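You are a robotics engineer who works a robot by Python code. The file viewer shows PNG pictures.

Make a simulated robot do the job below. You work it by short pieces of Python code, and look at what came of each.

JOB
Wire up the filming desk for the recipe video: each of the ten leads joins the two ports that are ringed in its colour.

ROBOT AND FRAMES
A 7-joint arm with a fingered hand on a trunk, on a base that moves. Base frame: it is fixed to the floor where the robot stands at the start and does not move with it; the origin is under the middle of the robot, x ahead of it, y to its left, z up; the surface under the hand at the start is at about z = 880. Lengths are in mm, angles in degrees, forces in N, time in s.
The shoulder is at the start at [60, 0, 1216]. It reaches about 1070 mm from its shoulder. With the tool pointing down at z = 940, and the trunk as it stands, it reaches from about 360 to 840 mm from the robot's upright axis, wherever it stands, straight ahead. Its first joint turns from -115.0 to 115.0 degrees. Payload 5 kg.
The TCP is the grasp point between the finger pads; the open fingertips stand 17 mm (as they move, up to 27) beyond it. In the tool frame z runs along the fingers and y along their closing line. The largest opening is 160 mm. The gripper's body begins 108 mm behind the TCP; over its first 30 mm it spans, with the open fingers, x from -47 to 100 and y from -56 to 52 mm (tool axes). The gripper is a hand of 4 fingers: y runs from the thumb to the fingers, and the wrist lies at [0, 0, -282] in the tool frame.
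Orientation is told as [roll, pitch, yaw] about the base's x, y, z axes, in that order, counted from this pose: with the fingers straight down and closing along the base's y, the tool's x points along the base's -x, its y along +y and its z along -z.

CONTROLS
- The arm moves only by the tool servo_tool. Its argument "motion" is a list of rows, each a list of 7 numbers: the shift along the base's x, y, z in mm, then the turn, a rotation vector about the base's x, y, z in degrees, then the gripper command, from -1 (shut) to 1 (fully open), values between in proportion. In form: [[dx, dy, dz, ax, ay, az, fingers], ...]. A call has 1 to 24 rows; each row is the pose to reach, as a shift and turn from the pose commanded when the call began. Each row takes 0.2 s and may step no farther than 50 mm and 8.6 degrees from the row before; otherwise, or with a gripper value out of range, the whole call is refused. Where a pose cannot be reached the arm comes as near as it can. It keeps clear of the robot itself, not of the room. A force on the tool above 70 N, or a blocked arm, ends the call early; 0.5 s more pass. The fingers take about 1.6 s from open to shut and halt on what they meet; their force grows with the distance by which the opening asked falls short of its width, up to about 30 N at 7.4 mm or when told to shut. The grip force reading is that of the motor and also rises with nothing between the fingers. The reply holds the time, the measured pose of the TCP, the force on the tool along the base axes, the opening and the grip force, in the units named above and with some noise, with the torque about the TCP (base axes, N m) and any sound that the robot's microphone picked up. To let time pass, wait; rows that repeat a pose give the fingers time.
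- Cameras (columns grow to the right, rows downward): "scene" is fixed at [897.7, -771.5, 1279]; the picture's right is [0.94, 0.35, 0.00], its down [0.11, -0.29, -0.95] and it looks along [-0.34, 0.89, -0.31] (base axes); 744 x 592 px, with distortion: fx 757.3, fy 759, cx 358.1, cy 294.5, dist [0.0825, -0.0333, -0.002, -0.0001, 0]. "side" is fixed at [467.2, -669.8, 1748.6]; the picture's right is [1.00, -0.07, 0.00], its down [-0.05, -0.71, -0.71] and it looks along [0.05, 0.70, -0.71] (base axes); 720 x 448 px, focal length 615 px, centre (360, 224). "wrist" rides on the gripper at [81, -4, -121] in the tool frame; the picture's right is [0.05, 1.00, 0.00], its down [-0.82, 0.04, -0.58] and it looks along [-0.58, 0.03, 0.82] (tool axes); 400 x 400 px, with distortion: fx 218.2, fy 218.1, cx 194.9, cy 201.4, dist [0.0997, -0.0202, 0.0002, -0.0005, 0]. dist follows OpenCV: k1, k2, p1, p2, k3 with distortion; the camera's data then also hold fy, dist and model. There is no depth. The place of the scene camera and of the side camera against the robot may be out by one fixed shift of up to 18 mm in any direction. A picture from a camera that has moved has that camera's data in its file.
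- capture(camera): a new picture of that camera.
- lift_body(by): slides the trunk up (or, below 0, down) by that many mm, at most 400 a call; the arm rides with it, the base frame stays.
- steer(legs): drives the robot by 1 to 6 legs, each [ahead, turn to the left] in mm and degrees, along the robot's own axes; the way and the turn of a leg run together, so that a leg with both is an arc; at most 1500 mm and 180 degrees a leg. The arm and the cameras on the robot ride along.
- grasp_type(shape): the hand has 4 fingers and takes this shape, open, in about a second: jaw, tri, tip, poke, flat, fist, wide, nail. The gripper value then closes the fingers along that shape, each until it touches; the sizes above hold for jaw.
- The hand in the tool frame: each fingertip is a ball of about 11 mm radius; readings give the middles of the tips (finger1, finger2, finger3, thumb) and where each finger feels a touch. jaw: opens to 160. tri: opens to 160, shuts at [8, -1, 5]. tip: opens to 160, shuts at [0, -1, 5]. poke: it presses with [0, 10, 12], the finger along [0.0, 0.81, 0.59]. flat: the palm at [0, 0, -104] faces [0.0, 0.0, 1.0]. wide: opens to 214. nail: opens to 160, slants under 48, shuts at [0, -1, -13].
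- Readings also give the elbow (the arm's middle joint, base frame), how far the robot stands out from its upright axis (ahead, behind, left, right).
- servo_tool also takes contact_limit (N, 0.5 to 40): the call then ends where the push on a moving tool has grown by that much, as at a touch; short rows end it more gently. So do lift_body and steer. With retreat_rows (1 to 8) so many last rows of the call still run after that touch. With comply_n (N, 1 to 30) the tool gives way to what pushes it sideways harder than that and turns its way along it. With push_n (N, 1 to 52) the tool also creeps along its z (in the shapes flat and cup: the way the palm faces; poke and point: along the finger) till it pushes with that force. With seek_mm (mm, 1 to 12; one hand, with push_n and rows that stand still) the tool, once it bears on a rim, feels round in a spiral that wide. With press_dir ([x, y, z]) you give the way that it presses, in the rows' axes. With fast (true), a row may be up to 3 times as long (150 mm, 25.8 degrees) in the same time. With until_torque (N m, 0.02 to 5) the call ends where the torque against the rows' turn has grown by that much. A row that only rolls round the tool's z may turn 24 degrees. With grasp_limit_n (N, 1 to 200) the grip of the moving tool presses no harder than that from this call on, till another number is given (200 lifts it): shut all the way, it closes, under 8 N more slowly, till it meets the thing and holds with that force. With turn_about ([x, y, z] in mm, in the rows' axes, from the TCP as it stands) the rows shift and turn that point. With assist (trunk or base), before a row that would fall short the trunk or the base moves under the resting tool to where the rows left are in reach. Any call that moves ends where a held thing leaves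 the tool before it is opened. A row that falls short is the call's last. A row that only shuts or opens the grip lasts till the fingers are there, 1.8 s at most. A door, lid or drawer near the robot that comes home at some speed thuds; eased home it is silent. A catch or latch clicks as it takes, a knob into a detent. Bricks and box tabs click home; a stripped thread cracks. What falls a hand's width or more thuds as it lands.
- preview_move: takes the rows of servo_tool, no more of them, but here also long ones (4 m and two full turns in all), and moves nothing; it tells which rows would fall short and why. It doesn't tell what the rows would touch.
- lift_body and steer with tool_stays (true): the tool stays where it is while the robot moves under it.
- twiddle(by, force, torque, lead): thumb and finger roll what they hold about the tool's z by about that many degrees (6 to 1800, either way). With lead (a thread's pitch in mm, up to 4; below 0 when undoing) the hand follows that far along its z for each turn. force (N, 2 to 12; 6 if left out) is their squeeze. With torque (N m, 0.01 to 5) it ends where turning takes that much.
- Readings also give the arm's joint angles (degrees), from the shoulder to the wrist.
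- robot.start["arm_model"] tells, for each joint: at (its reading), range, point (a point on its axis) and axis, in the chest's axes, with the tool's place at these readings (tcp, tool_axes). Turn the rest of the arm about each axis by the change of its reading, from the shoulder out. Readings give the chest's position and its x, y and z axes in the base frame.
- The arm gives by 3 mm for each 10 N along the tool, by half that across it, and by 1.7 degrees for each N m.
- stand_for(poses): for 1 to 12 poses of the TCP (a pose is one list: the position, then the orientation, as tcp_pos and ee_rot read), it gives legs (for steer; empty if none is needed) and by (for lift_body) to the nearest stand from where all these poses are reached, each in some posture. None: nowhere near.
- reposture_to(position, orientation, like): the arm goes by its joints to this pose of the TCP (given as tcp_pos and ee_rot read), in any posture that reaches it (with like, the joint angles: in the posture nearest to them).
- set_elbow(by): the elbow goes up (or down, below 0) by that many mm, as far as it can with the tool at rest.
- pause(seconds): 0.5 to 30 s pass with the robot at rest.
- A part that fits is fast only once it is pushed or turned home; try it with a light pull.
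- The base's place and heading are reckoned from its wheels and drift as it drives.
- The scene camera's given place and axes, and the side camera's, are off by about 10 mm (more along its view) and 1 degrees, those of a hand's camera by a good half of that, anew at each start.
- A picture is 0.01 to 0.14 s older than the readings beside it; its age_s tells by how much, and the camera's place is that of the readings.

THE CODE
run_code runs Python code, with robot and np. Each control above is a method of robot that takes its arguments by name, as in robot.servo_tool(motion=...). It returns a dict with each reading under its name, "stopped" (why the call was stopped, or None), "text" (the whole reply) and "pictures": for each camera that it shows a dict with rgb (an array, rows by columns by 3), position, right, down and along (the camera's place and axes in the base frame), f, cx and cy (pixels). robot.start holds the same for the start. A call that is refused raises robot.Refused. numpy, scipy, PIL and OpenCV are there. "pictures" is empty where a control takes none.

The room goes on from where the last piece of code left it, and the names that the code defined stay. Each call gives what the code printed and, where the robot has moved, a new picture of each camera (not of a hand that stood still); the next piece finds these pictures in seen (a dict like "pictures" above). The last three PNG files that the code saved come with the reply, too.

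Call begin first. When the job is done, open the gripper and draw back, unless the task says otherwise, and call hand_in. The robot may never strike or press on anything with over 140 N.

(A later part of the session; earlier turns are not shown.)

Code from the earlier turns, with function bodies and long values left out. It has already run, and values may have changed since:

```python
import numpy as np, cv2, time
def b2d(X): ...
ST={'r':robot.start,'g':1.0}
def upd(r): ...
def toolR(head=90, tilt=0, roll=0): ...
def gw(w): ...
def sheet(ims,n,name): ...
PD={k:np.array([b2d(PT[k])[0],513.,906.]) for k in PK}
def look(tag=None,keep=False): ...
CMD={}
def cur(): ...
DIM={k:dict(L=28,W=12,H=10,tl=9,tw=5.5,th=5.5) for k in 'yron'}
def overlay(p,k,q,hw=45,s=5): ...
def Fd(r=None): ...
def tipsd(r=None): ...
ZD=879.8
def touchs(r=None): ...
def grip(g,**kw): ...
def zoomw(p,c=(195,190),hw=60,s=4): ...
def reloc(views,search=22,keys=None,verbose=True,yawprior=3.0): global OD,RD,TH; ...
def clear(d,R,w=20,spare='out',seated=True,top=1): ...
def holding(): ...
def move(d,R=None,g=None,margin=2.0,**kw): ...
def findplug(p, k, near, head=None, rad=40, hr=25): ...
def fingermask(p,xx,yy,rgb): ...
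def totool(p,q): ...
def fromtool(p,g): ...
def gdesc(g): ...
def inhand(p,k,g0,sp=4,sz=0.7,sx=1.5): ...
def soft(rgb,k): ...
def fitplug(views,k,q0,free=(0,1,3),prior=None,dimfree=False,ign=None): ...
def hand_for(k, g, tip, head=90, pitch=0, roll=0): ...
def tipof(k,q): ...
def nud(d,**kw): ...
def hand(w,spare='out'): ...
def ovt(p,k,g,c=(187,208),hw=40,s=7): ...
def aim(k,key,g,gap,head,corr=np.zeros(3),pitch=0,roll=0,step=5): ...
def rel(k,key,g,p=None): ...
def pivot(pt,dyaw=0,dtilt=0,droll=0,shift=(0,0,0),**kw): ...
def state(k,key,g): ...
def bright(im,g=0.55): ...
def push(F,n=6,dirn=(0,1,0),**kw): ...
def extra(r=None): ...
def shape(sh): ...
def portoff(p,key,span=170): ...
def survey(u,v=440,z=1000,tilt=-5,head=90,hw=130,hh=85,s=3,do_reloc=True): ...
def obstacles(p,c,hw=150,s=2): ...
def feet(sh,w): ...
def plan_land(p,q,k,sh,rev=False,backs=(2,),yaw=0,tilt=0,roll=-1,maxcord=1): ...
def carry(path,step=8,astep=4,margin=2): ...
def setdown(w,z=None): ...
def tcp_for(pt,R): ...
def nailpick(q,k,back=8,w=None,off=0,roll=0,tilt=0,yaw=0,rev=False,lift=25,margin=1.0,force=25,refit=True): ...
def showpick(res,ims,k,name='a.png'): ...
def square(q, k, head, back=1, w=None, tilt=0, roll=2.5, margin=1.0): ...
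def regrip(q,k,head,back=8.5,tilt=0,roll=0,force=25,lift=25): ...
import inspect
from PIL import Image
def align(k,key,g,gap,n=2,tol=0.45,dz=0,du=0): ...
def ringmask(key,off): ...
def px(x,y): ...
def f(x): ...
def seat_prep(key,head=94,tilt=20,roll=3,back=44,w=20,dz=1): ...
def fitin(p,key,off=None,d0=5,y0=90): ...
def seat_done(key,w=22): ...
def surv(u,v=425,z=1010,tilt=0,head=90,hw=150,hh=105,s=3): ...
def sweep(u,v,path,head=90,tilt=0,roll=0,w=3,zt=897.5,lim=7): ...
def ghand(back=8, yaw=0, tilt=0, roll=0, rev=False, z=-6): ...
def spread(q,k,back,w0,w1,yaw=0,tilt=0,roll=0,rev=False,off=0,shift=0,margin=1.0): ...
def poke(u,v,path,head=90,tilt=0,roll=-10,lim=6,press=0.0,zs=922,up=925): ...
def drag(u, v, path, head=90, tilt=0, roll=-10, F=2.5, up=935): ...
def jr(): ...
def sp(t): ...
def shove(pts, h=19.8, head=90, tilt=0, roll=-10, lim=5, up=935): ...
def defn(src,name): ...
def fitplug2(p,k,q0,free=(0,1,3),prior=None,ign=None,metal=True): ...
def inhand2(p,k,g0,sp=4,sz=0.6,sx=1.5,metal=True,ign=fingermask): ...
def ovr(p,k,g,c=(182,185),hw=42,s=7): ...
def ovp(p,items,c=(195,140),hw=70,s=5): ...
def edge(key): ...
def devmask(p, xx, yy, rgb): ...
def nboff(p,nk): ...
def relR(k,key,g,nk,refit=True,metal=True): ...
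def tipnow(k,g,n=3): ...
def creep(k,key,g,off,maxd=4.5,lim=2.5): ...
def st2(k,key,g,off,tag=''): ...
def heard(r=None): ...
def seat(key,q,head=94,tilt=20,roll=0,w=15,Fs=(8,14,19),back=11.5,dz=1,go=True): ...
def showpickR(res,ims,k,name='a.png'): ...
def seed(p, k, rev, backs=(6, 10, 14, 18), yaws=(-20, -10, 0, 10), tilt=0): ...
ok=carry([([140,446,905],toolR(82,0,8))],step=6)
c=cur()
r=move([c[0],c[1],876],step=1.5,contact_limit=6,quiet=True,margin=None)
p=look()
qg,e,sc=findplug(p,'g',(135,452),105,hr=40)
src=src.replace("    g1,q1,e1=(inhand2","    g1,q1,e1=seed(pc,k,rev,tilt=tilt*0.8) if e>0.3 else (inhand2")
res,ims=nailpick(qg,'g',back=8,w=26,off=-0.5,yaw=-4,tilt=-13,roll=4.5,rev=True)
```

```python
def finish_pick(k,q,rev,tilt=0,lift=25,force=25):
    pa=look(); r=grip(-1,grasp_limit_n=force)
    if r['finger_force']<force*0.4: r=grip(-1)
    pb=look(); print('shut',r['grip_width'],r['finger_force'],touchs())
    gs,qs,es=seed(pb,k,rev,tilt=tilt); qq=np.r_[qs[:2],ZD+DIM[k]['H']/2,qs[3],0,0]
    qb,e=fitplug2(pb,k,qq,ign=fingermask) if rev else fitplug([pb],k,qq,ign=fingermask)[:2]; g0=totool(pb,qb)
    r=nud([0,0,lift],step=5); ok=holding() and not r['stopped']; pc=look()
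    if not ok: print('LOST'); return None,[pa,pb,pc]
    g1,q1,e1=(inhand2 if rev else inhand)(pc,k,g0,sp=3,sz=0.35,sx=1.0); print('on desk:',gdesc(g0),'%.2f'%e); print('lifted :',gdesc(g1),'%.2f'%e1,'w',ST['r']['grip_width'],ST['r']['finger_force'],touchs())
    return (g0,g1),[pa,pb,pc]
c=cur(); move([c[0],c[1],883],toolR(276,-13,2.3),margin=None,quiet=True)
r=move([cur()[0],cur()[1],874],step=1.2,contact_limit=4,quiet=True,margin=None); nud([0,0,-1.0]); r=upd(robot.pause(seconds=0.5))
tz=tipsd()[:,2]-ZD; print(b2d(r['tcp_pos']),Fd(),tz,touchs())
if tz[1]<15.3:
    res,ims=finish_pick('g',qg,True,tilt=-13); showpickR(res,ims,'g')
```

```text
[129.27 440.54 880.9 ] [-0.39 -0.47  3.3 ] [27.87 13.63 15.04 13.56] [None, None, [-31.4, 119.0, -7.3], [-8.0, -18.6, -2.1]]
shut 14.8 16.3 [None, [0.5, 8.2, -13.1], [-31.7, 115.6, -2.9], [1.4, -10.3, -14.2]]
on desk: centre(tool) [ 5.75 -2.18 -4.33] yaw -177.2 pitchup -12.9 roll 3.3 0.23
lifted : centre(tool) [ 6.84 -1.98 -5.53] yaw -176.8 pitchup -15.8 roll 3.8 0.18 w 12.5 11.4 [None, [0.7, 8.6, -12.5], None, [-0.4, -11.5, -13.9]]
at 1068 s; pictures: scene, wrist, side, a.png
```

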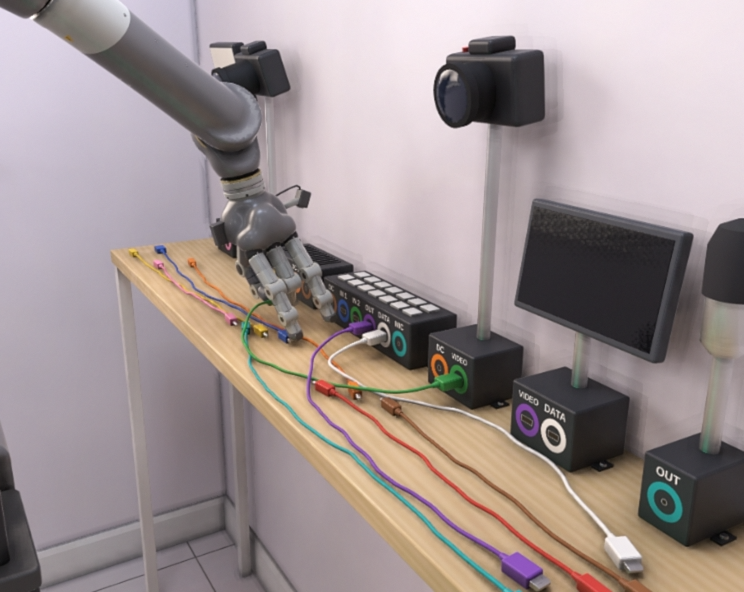

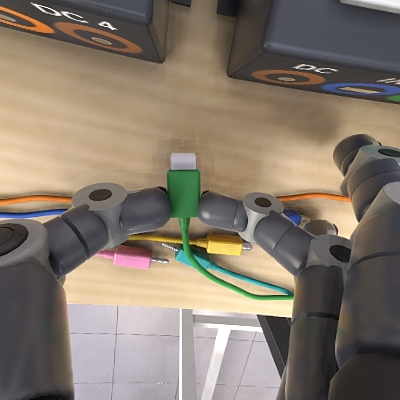

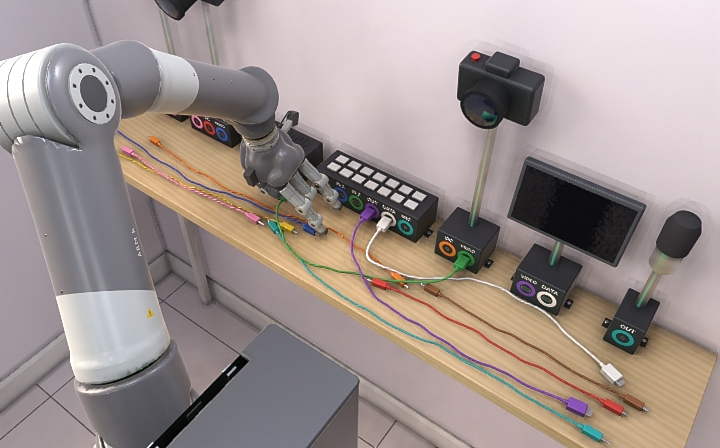

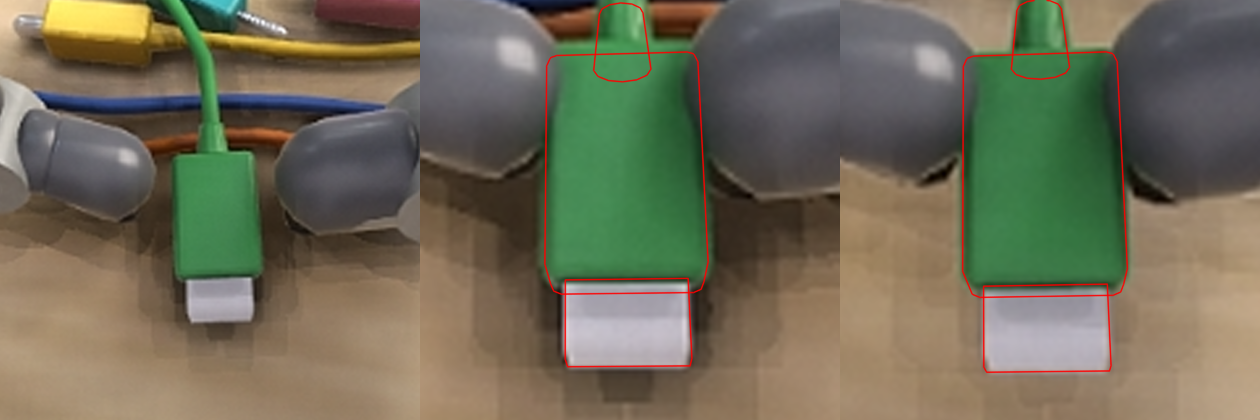

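```python
p=look()
for sz in (0.35,1,3):
    G,qq,e=inhand2(p,'g',res[1],sz=sz); print(sz,gdesc(G),round(e,3),(G[0]+G[1]@[22.8,0,0]))
G,qq,e=inhand2(p,'g',res[1],sz=1)
for ph in (82,79):
  for dep in (0,3,5):
    T2,R2=hand_for('g',G,PD['gS']+[0,dep,0],ph,0,-2); print(ph,dep,T2,clear(T2,R2,12,'in',top=3))
T,R=hand_for('g',G,PD['gS']+[0,-26,30],81,0,-2)
c=cur()
ok=carry([([c[0],c[1],950],CMD['R']),([T[0],T[1]-8,955],R),(T,R)],step=8); print(ok,holding(),Fd(),ST['r']['finger_force'])
T,R=hand_for('g',G,PD['gS']+[0,-22,0],81,0,-2); r=move(T,R,step=4,contact_limit=4); print(r['stopped'],Fd(),touchs(),tipsd())
p,d,G,it=relR('g','gS',G,'vS')
Image.fromarray(ovp(p,it,c=(205,160),hw=75,s=4)).save('a.png')
```

```text
0.35 centre(tool) [ 6.92 -1.96 -5.69] yaw -176.8 pitchup -16.3 roll 3.6 0.152 [28.77 -3.18  0.71]
1 centre(tool) [ 7.03 -1.95 -5.9 ] yaw -176.8 pitchup -16.7 roll 3.4 0.152 [28.83 -3.17  0.65]
3 centre(tool) [ 7.06 -1.94 -5.96] yaw -176.8 pitchup -17.3 roll 3.2 0.151 [28.8  -3.17  0.81]
82 0 [244.48 485.02 902.29] [(1.1, 'finger', 'plugvS'), (4.1, 'f1', 'plugwS'), (8.5, 'f1', 'switch')]
82 3 [244.48 488.02 902.29] [(-1.5, 'finger', 'plugvS'), (4.1, 'f1', 'plugwS'), (5.5, 'f1', 'switch')]
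82 5 [244.48 490.02 902.29] [(-3.2, 'finger', 'plugvS'), (3.5, 'f1', 'switch'), (4.1, 'f1', 'plugwS')]
79 0 [243.02 485.15 902.29] [(2.7, 'finger', 'plugvS'), (3.1, 'f1', 'plugwS'), (9.0, 'thumb', 'switch')]
79 3 [243.02 488.15 902.29] [(0.1, 'finger', 'plugvS'), (3.1, 'f1', 'plugwS'), (6.0, 'thumb', 'switch')]
79 5 [243.02 490.15 902.29] [(-1.5, 'finger', 'plugvS'), (3.1, 'f1', 'plugwS'), (4.0, 'thumb', 'switch')]
True True [-0.13  0.15 -0.4 ] 11.2
None [0.17 0.41 0.2 ] [None, [-0.1, 8.0, -11.8], None, [0.2, -11.3, -14.2]] [[343.38 474.58 911.82]
 [259.25 457.66 912.92]
 [333.65 417.3  894.17]
 [223.12 465.46 912.27]]
  tip-port [  2.68 -20.65  -2.28] off [-1.25 -0.18] plug ypr [80.6  0.3 -1.7] e 0.14 0.23 F [0.17 0.41 0.2 ] w 12.8 10.8 [1, 3]
at 1076 s; pictures: scene, wrist, side, a.png
```

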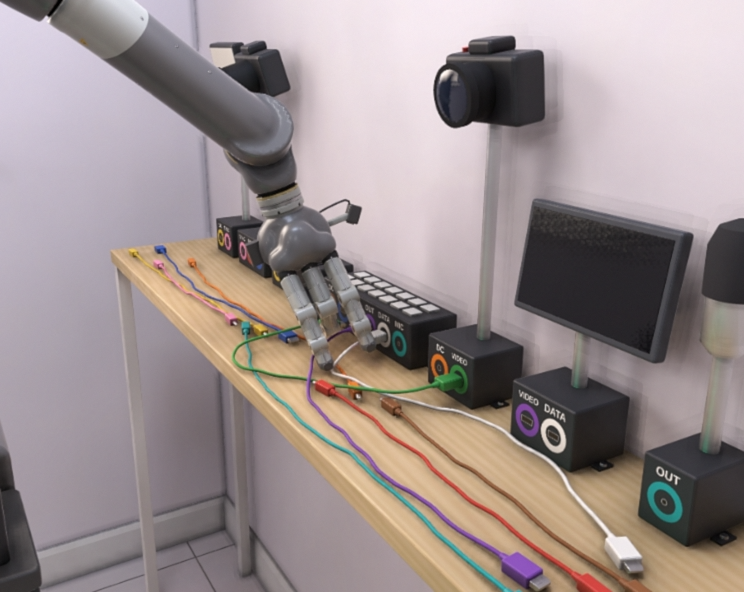

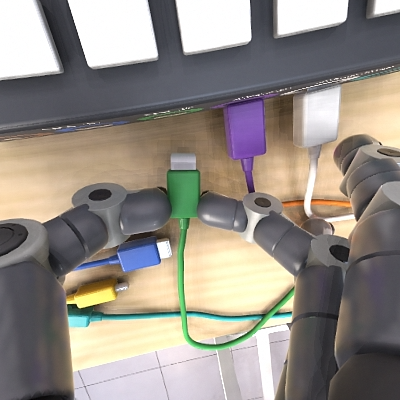

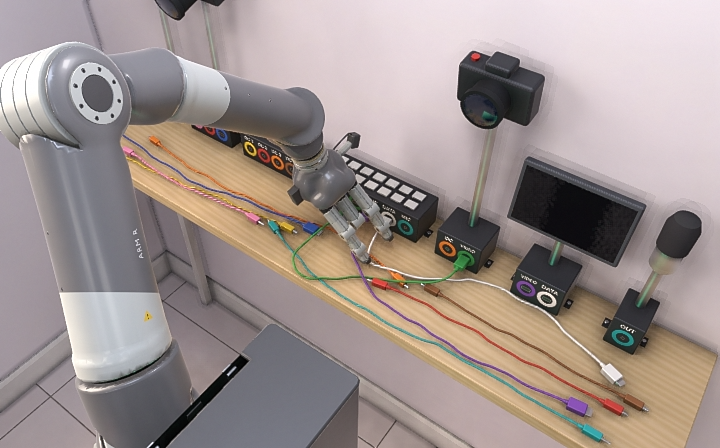

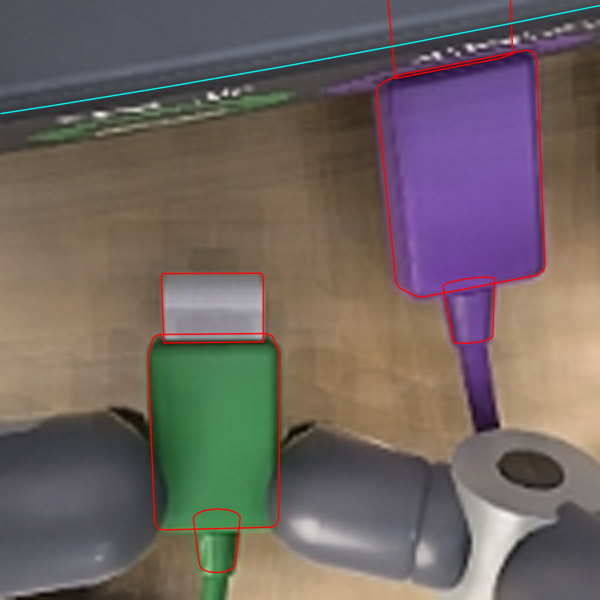

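```python
def alignR(k,key,g,nk,gap,n=3,tol=0.5,dz=0,du=0):
    for i in range(n):
        p,d,g,it=relR(k,key,g,nk); e=np.array([du,-gap,dz])-d
        if np.linalg.norm(e[[0,2]])<tol and abs(e[1])<1.5: break
        if i==n-1: break
        nud(e*[0.85,1,0.85],step=3)
    off=tipof(k,it[0][1])-PD[key]-d
    return p,d,g,it,off
pivot(tipof('g',it[0][1]),dyaw=-0.5,droll=-2.0)
p,d,G,it,OFF=alignR('g','gS',G,'vS',9,n=4)
im=ovp(p,it,c=(205,165),hw=70,s=4)
t=creep('g','gS',G,OFF)
p=look(); sheet([im,ovp(p,[('g',fromtool(p,G))],c=(205,175),hw=70,s=4)],2,'a.png')
```

```text
tip-port [  2.57 -20.01  -1.33] off [-1.37  0.19] plug ypr [80.   0.5 -3.7] e 0.14 0.22 F [-0.2   0.23 -0.4 ] w 12.8 11.4 [1, 3]
  tip-port [-0.11 -9.71  0.42] off [-0.79 -0.78] plug ypr [80.2  0.1 -3.6] e 0.16 0.32 F [-0.07  0.08  0.2 ] w 12.4 11.5 [1, 3]
  creep -> [-0.87  1.07  0.41] stopped F [ 0.2  -1.29  0.9 ] M [-0.02 -0.03 -0.07] [1, 3] 25.3
at 1082 s; pictures: scene, wrist, side, a.png
```

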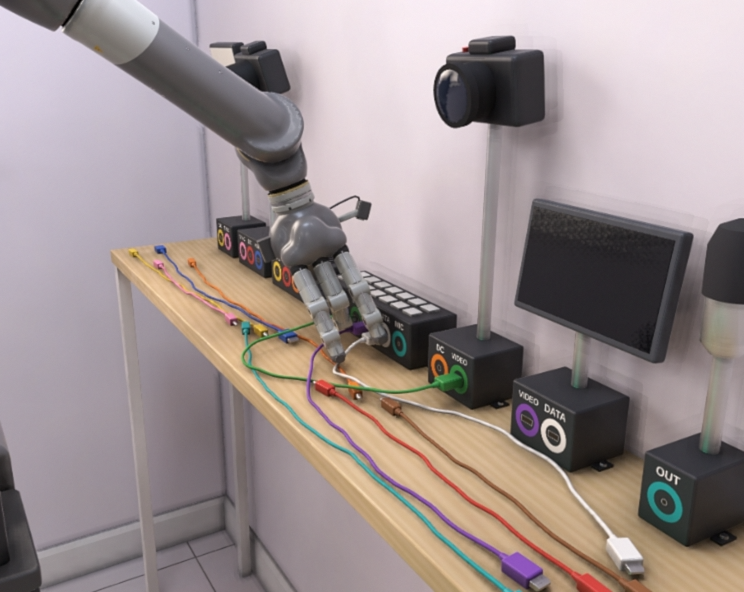

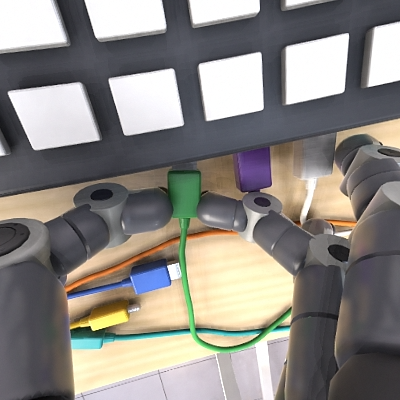

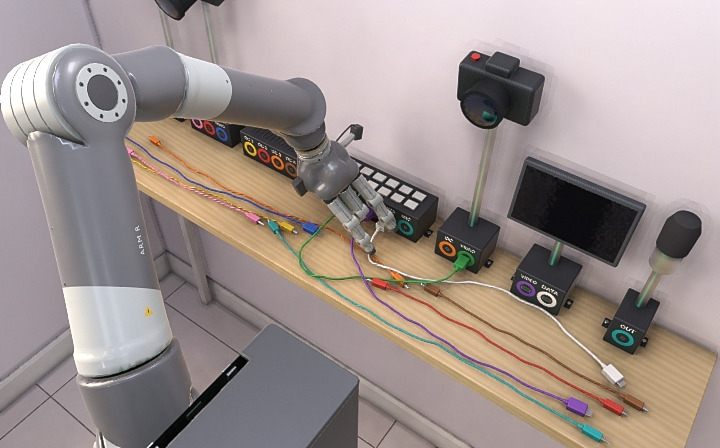

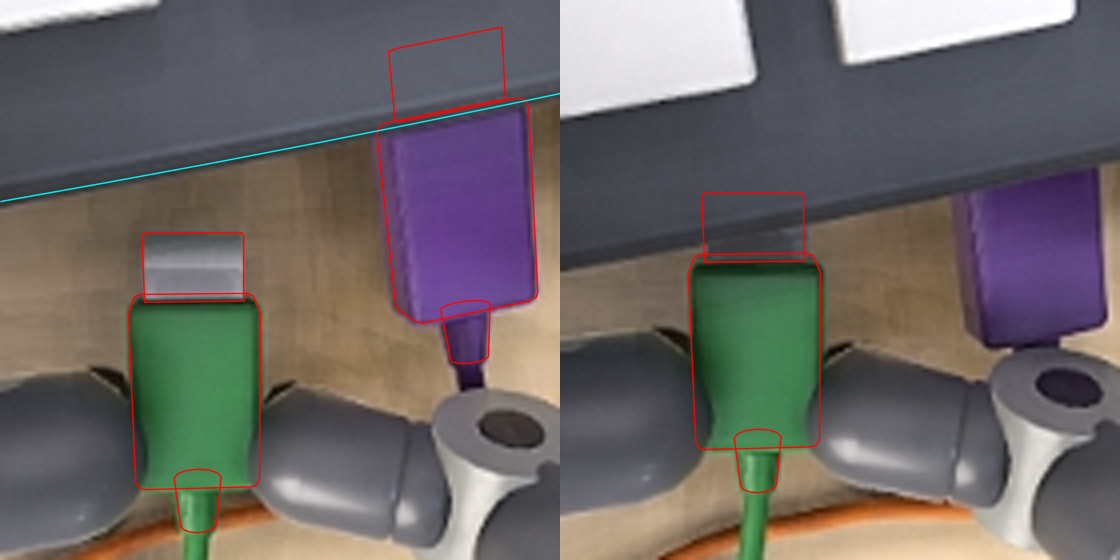

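```python
push(6,n=6); upd(robot.pause(seconds=0.5)); st2('g','gS',G,OFF,'6N'); print(touchs()); pa=look()
sheet([bright(ovp(pa,[('g',fromtool(pa,G))],c=(205,180),hw=55,s=6))],1,'a.png')
```

```text
6N tip [-0.35  2.39 -0.38] F [ 0.43 -5.06  0.3 ] M [ 0.05 -0.07 -0.08] [1, 3] w 11.5 25.1 []
[None, [-0.7, 9.4, -12.3], None, [0.6, -10.1, -11.9]]
at 1084 s; pictures: scene, wrist, side, a.png
```

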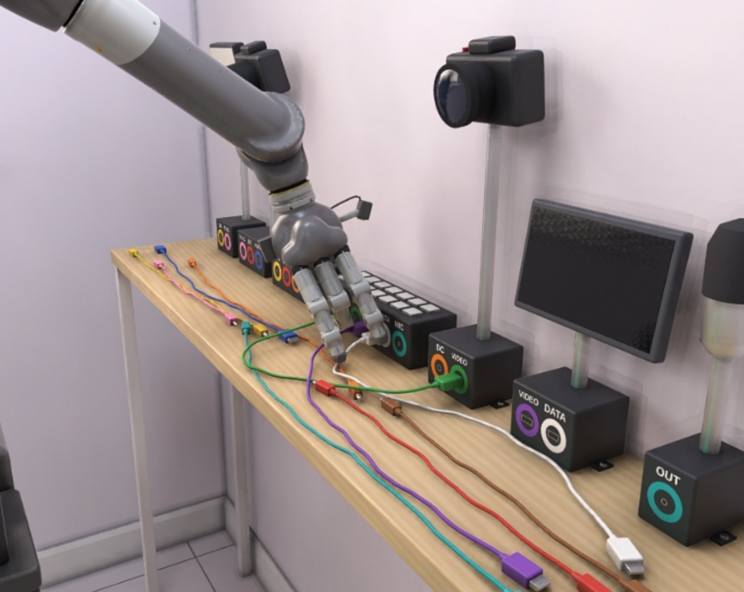

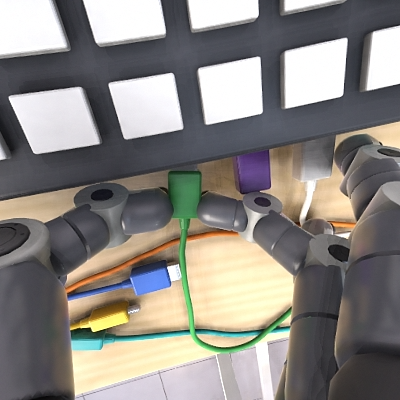

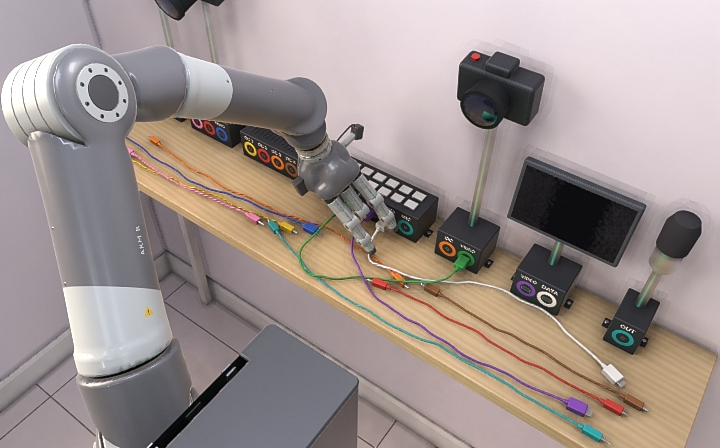

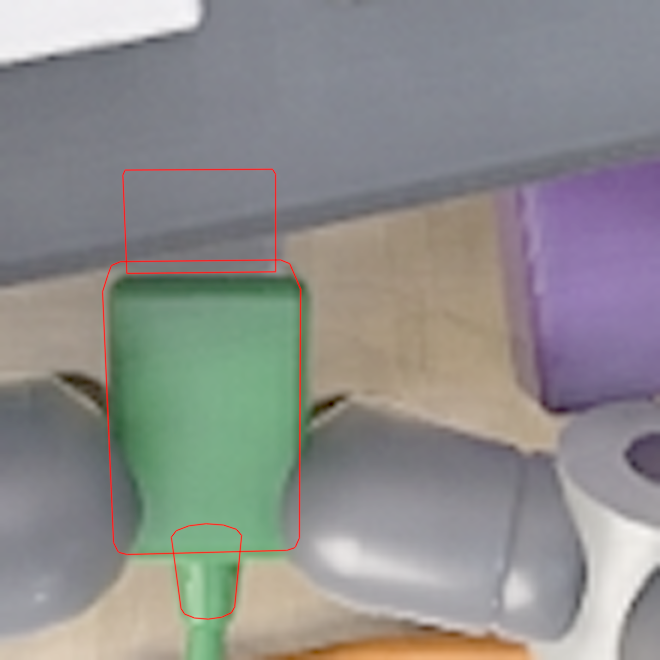

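```python
def probe(k,key,g,off,pts,good=2.3,lim=2.5,backoff=-2.0):
    for du,dz in pts:
        t=tipnow(k,g,2)-PD[key]-off; nud([0,backoff-t[1],0],step=1.5)
        for i in range(2):
            t=tipnow(k,g,2)-PD[key]-off; e=np.array([du-t[0],0,dz-t[2]])
            if np.linalg.norm(e)<0.45: break
            nud(e*0.9,step=1.5)
        t=creep(k,key,g,off,lim=lim)
        if t[1]>good: return t
    return None
push(1,n=3); nud([0,-5,0],step=1.5); p,d,G,it=relR('g','gS',G,'vS',metal=False); print(gdesc(G))
t=probe('g','gS',G,OFF,[(0,1.3),(0,-0.8),(1,0.3),(-1.5,0.3)])
```

```text
tip-port [ 0.33 -4.34 -2.95] off [-1.88 -0.18] plug ypr [79.1 -0.3 -3.6] e 0.19 0.43 F [-0.88  0.56  1.  ] w 11.2 16.6 [1, 3]
centre(tool) [ 5.74 -1.4  -4.52] yaw -178.1 pitchup -17.7 roll 3.1
  creep -> [0.73 2.2  0.01] stopped F [-0.7  -0.87  0.4 ] M [-0.01 -0.02  0.01] [1, 3] 17.0
  creep -> [ 1.29 -0.02 -0.71] stopped F [-0.62 -0.81  1.5 ] M [-0.   -0.01 -0.02] [1, 3] 15.0
  creep -> [ 1.49  0.47 -1.48] stopped F [-1.07 -1.2   0.1 ] M [-0.02 -0.04  0.01] [1, 3] 11.4
  creep -> [-1.05  1.28 -1.07] stopped F [ 0.91 -0.13  0.4 ] M [-0.02 -0.03  0.04] [1, 3] 18.6
at 1100 s; pictures: scene, wrist, side
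```

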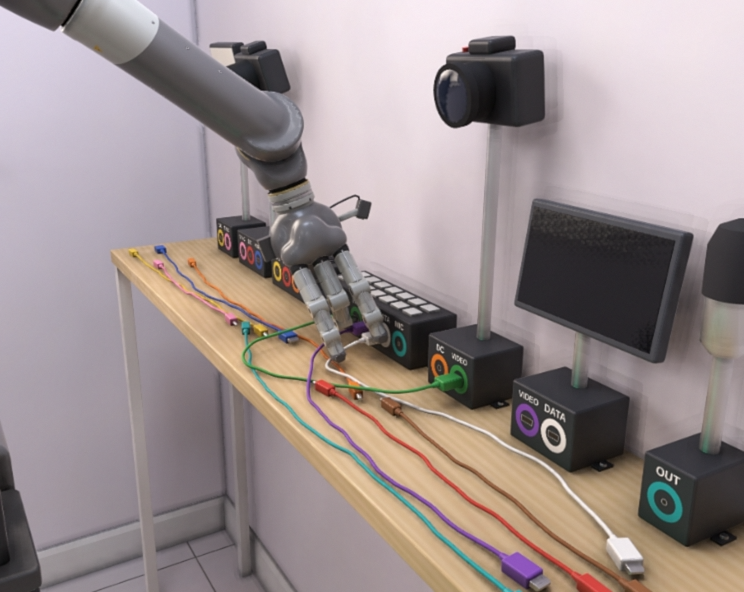

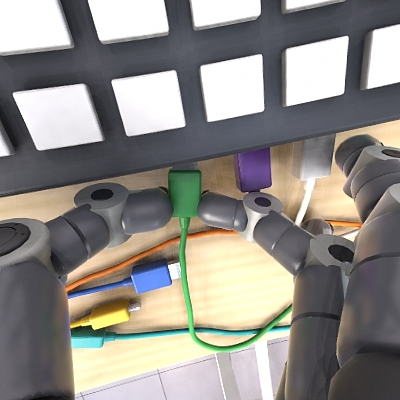

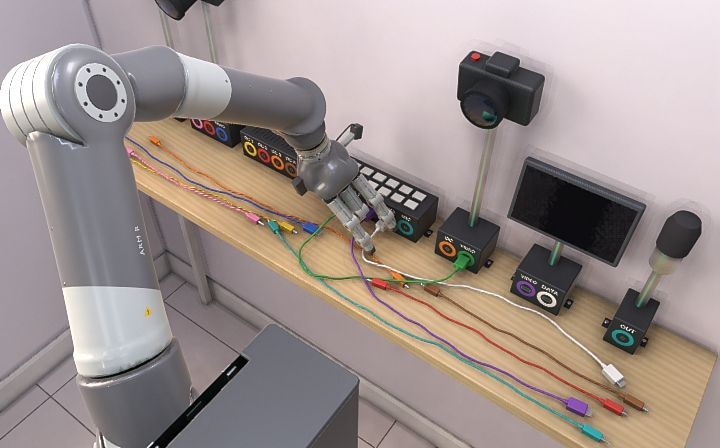

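```python
t=probe('g','gS',G,OFF,[(-0.4,1.6),(-0.4,2.4),(0.2,1.2)],good=1.9)
if t is not None:
    push(7,n=6); st2('g','gS',G,OFF,'7N'); pa=look()
    sheet([bright(ovp(pa,[('g',fromtool(pa,G))],c=(205,180),hw=55,s=6))],1,'a.png')
```

```text
creep -> [-0.05  2.19  1.69] stopped F [ 0.14 -0.01 -1.1 ] M [-0.01 -0.01 -0.02] [1, 3] 15.4
  7N tip [-0.12  3.45  1.7 ] F [-0.59 -6.62 -0.8 ] M [ 0.    0.04 -0.01] [1, 3] w 11.3 24.9 []
at 1106 s; pictures: scene, wrist, side, a.png
```

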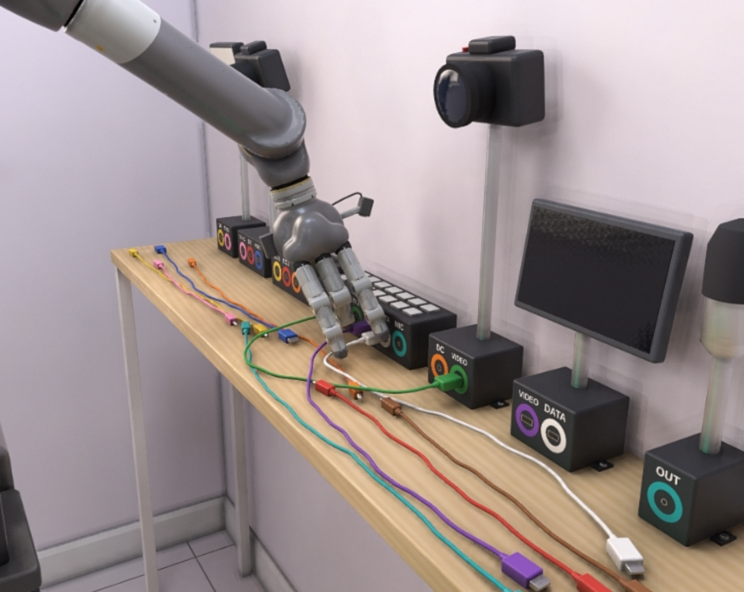

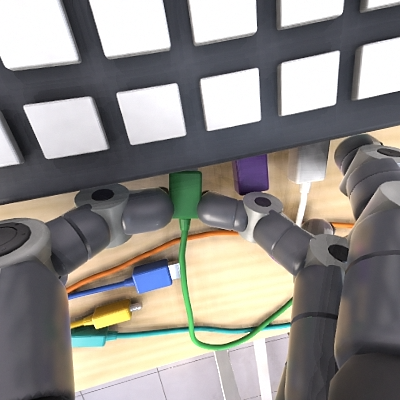

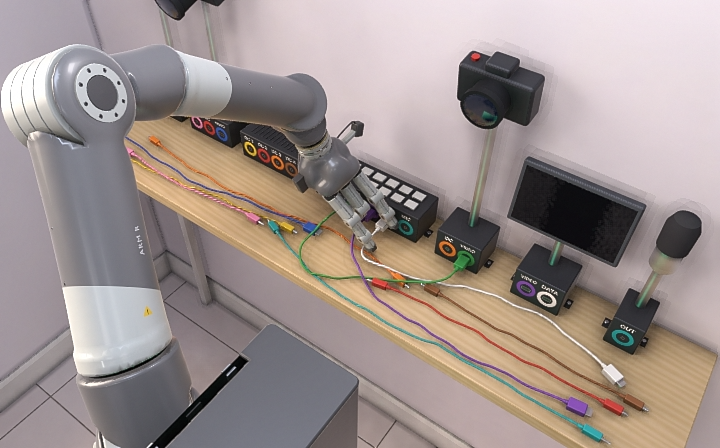

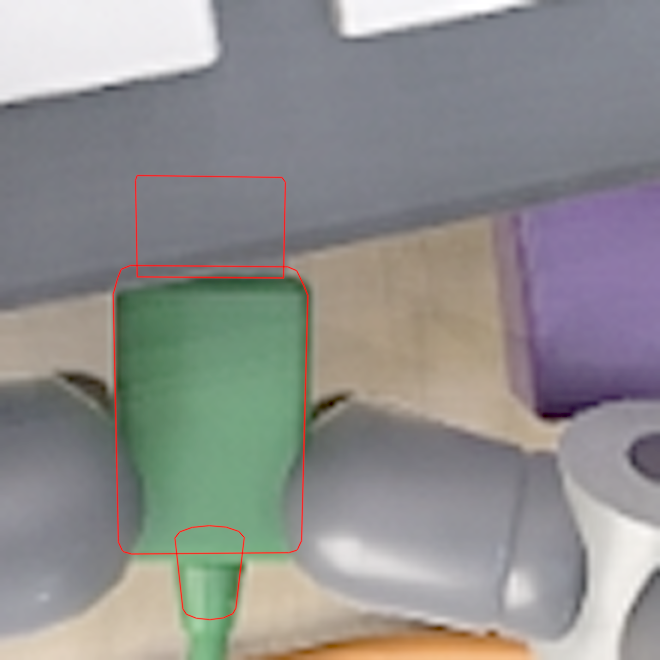

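```python
push(3,n=3); tip=PD['gS']+OFF+[0,1,1]
pivot(tip,dyaw=3.5,shift=(1.0,0,-0.5),step=1,astep=1); st2('g','gS',G,OFF,'pivot'); pa=look(); print(touchs(),tipsd()[0])
push(14,n=8); st2('g','gS',G,OFF,'14N'); pb=look(); print(touchs(),tipsd()[0])
sheet([bright(ovp(a,[('g',fromtool(a,G))],c=(205,185),hw=55,s=5)) for a in (pa,pb)],2,'a.png')
```

```text
pivot tip [-0.46  3.19  1.38] F [-2.1  -2.76  1.  ] M [ 0.05 -0.07 -0.07] [0, 1, 3] w 11.1 25.0 []
[[39.9, 92.9, 7.8], [-0.3, 10.5, -11.6], None, [1.5, -10.4, -11.1]] [341.36 502.64 921.06]
  14N tip [-0.41  3.66  2.95] F [ -2.72 -13.92   1.2 ] M [ 0.11 -0.   -0.09] [0, 1, 3] w 11.0 24.7 []
[[39.0, 93.4, 7.4], [-0.6, 9.9, -11.9], None, [-0.3, -10.1, -11.7]] [340.61 502.02 921.29]
at 1110 s; pictures: scene, wrist, side, a.png
```

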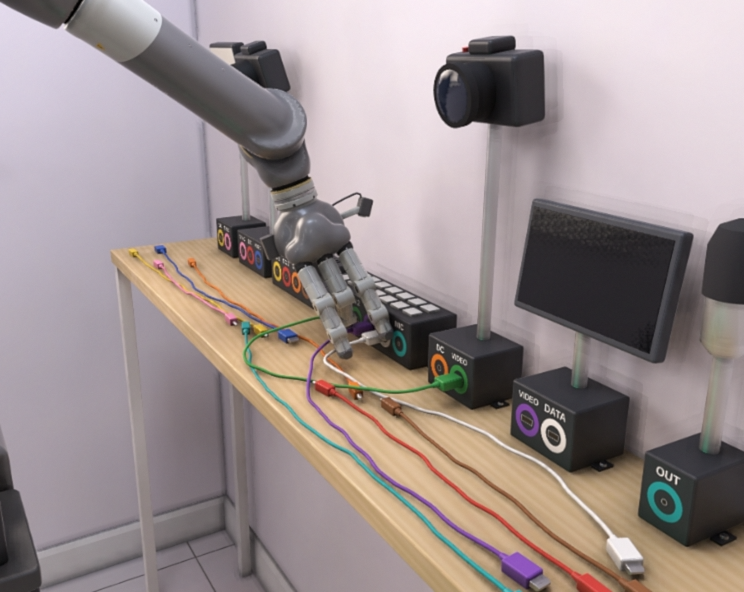

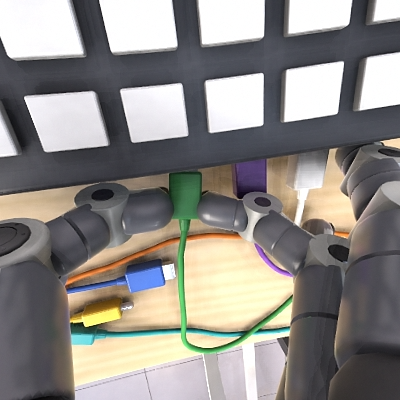

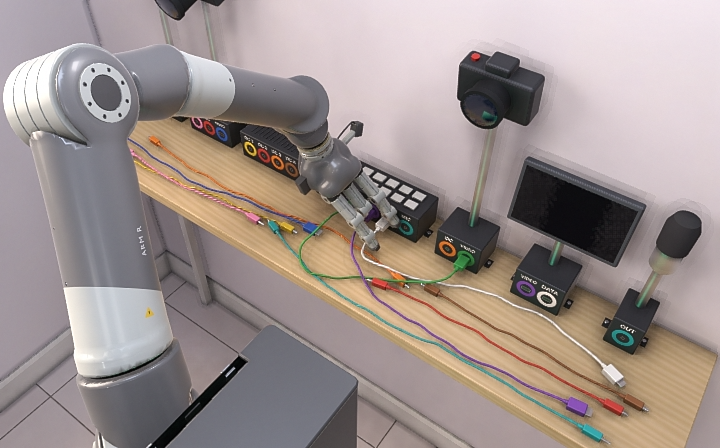

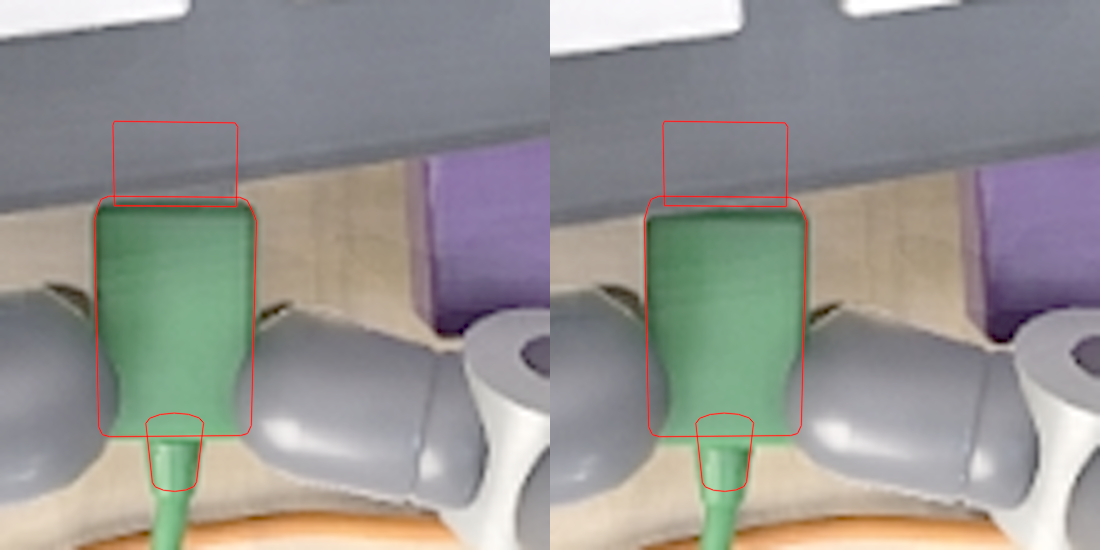

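```python
push(3,n=4)
pivot(tip,dyaw=-1.5,droll=2.5,shift=(0.5,0,-2.5),step=1,astep=1); st2('g','gS',G,OFF,'pivot'); pa=look(); print(touchs(),tipsd()[0])
push(12,n=8); st2('g','gS',G,OFF,'12N'); pb=look(); print(touchs(),tipsd()[0])
sheet([bright(ovp(a,[('g',fromtool(a,G))],c=(205,185),hw=55,s=5)) for a in (pa,pb)],2,'a.png')
```

```text
pivot tip [-0.65  2.7   1.23] F [-2.44 -4.65  2.7 ] M [ 0.03 -0.15  0.04] [1, 3] w 11.2 24.6 []
[None, [0.2, 10.3, -10.6], None, [1.5, -10.1, -12.1]] [340.13 499.47 915.63]
  12N tip [-1.18  4.73  0.15] F [ -3.03 -12.2    3.2 ] M [ 0.1  -0.11 -0.06] [1, 3] w 11.4 24.8 []
[None, [-0.1, 11.2, -11.0], None, [0.9, -9.6, -11.9]] [340.17 501.41 914.47]
at 1114 s; pictures: scene, wrist, side, a.png
```

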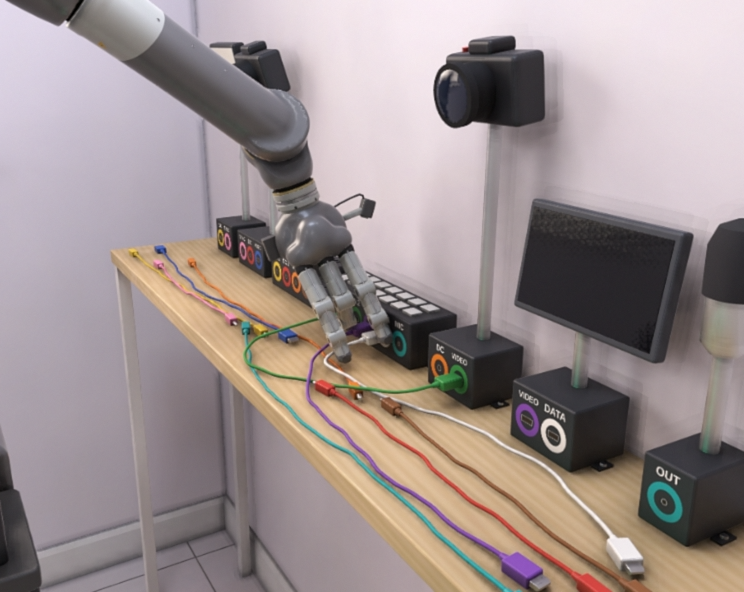

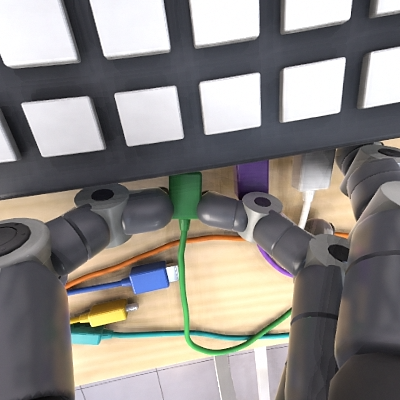

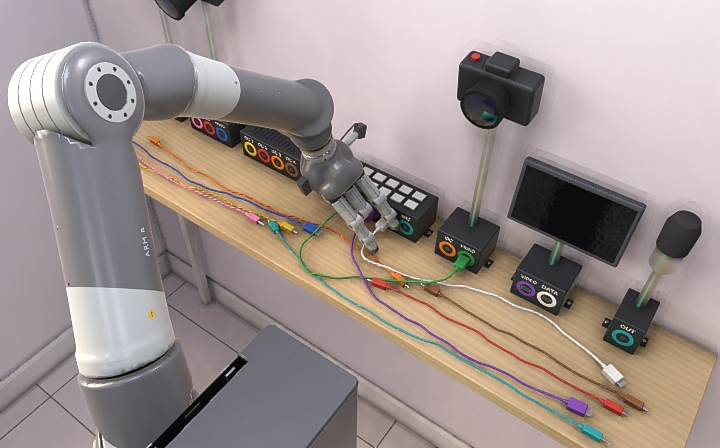

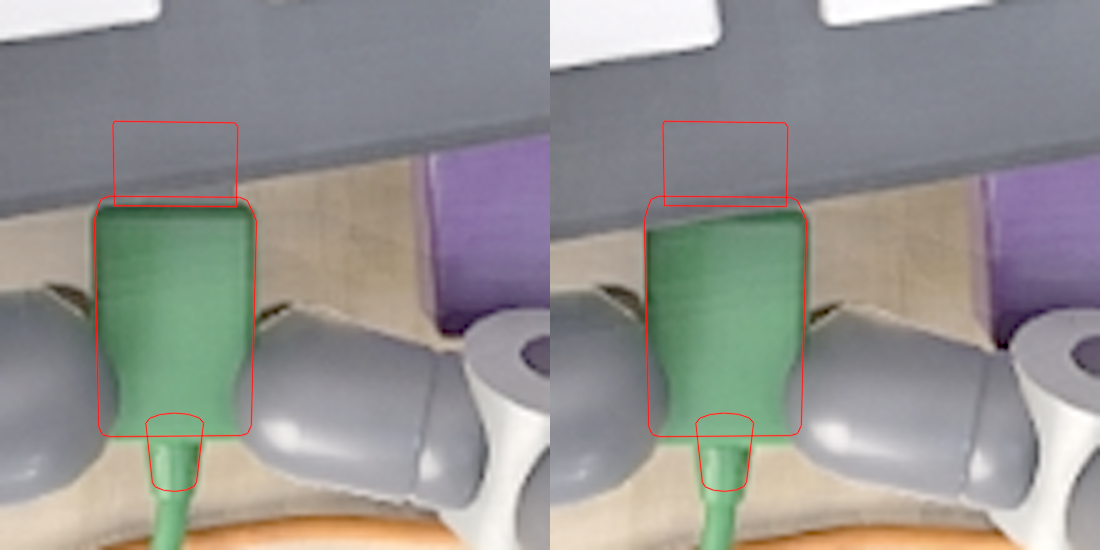

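```python
nud([0,0,0.5],step=1); push(17,n=7); t=st2('g','gS',G,OFF,'17N'); print(touchs(),tipsd()[0])
def letgoR(key,w=22):
    u=PD[key][0]
    push(1,n=5); F=Fd(); nud(np.clip([F[0]*0.3,0,F[2]*0.35],-1.5,1.5),step=1); print(Fd())
    grip(gw(w),grasp_limit_n=200); print(touchs(),Fd())
    r=nud([0,-8,6],step=3); r=nud([0,-12,30],step=8); print(Fd())
    move([u,420,985],toolR(-100,-5,0)); move([u,420,985],toolR(0,0,0)); move([u,440,965],toolR(92,8))
    p=look(); q,dep,e=fitin(p,key,d0=4,y0=85); print(q,dep,e); return p,q
if t[1]>4.3:
    p,qg=letgoR('gS'); Image.fromarray(bright(overlay(p,'g',qg,40,6))).save('a.png')
```

```text
17N tip [-0.79  7.02  0.74] F [ -2.92 -15.68   2.7 ] M [ 0.19 -0.13 -0.19] [0, 1, 3] w 11.5 25.1 []
[[38.9, 93.0, 6.8], [0.1, 10.3, -10.3], None, [0.5, -10.4, -11.8]] [340.28 503.18 916.07]
[-1.33  0.3   1.8 ]
[None, [0.9, 31.8, -4.8], None, None] [-1.72 -0.31  2.1 ]
[-0.64 -0.03  0.3 ]
[241.99 495.78 909.98  75.59  -0.6   -0.94] 5.980706277655486 0.20229041928514588
at 1129 s; pictures: scene, wrist, side, a.png
```

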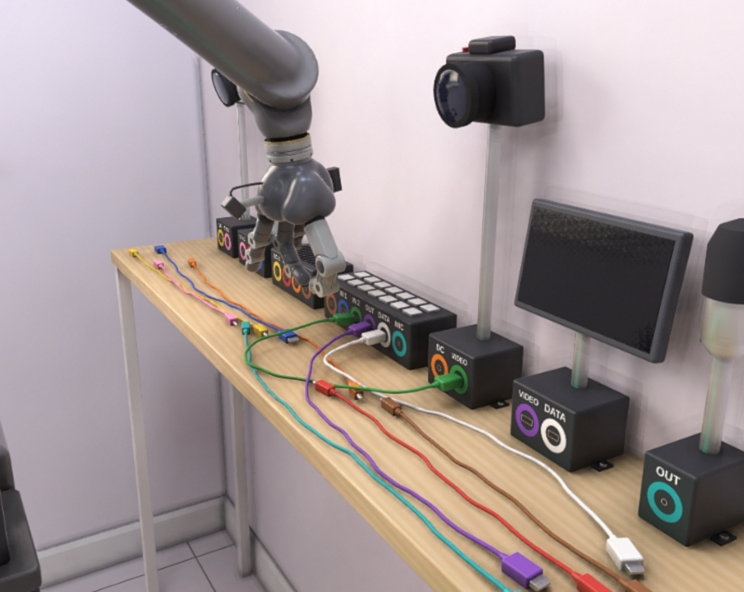

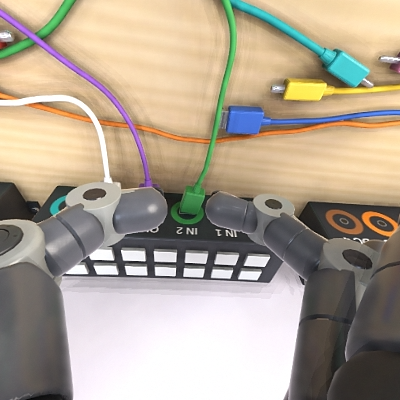

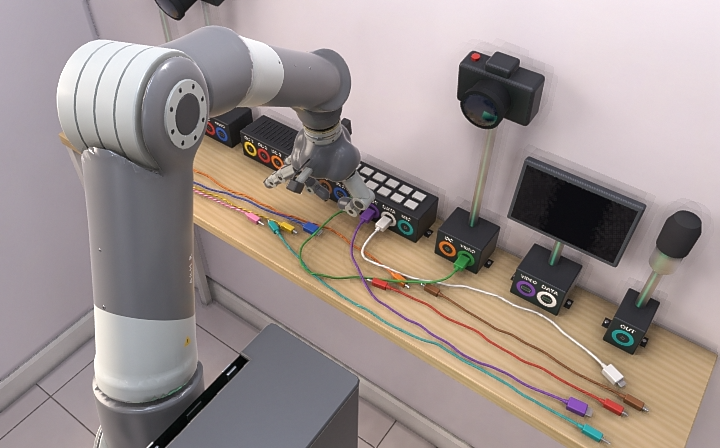

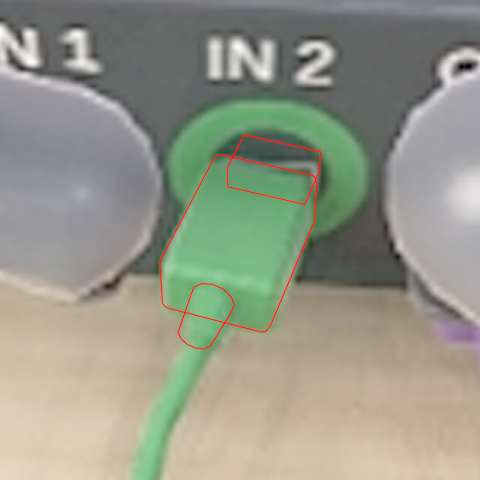

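```python
ok,ims=seat('gS',qg,head=93)
sheet([bright(zoomw(a,(183,205),45,4)) for a in ims],3,'b.png')
if ok:
    p,q=seat_done('gS',w=15)
    move([240,425,990],toolR(90,0)); shape('nail'); p,t=surv(220,v=420,z=1000,hw=200,hh=95,s=3); Image.fromarray(t).save('a.png')
```

```text
SHORT 4.3 0.5
clear start [(10.1, 'thumb', 'plugvS'), (17.1, 'f3', 'power')] end [(6.0, 'thumb', 'plugvS'), (6.1, 'f3', 'switch'), (17.7, 'f3', 'keys')]
plug [241.6 495.  910.5  77.8  -2.3  -0.3] depth 5.4 0.2 off [-0.82 -1.11  0.  ]
shut 7.1 [-1.05 -2.9   0.6 ] [None, [-1.6, 1.6, 5.7], None, [-6.9, -13.1, 7.2]]
axis [241.83 467.56 917.1 ] [-0.53 -3.65 -0.1 ]
8 [242.03 469.46 914.9 ] [ 1.77 -8.27  0.1 ] [] [1, 3]
14 [242.54 473.89 915.9 ] [  0.34 -12.57   0.  ] ['heard: snap'] [1, 3]
seated fit [244.55 498.81 910.01  87.94  -0.88  -1.01] depth 9.5 of 9 0.14
reloc [-0.5  -0.36 -0.04] ['rP', 'nP', 'nS', 'bS', 'vS', 'wS', 'tS'] rms 0.23 base [455.63 -75.2  180.33]
at 1151 s; pictures: scene, wrist, side, b.png, a.png
```

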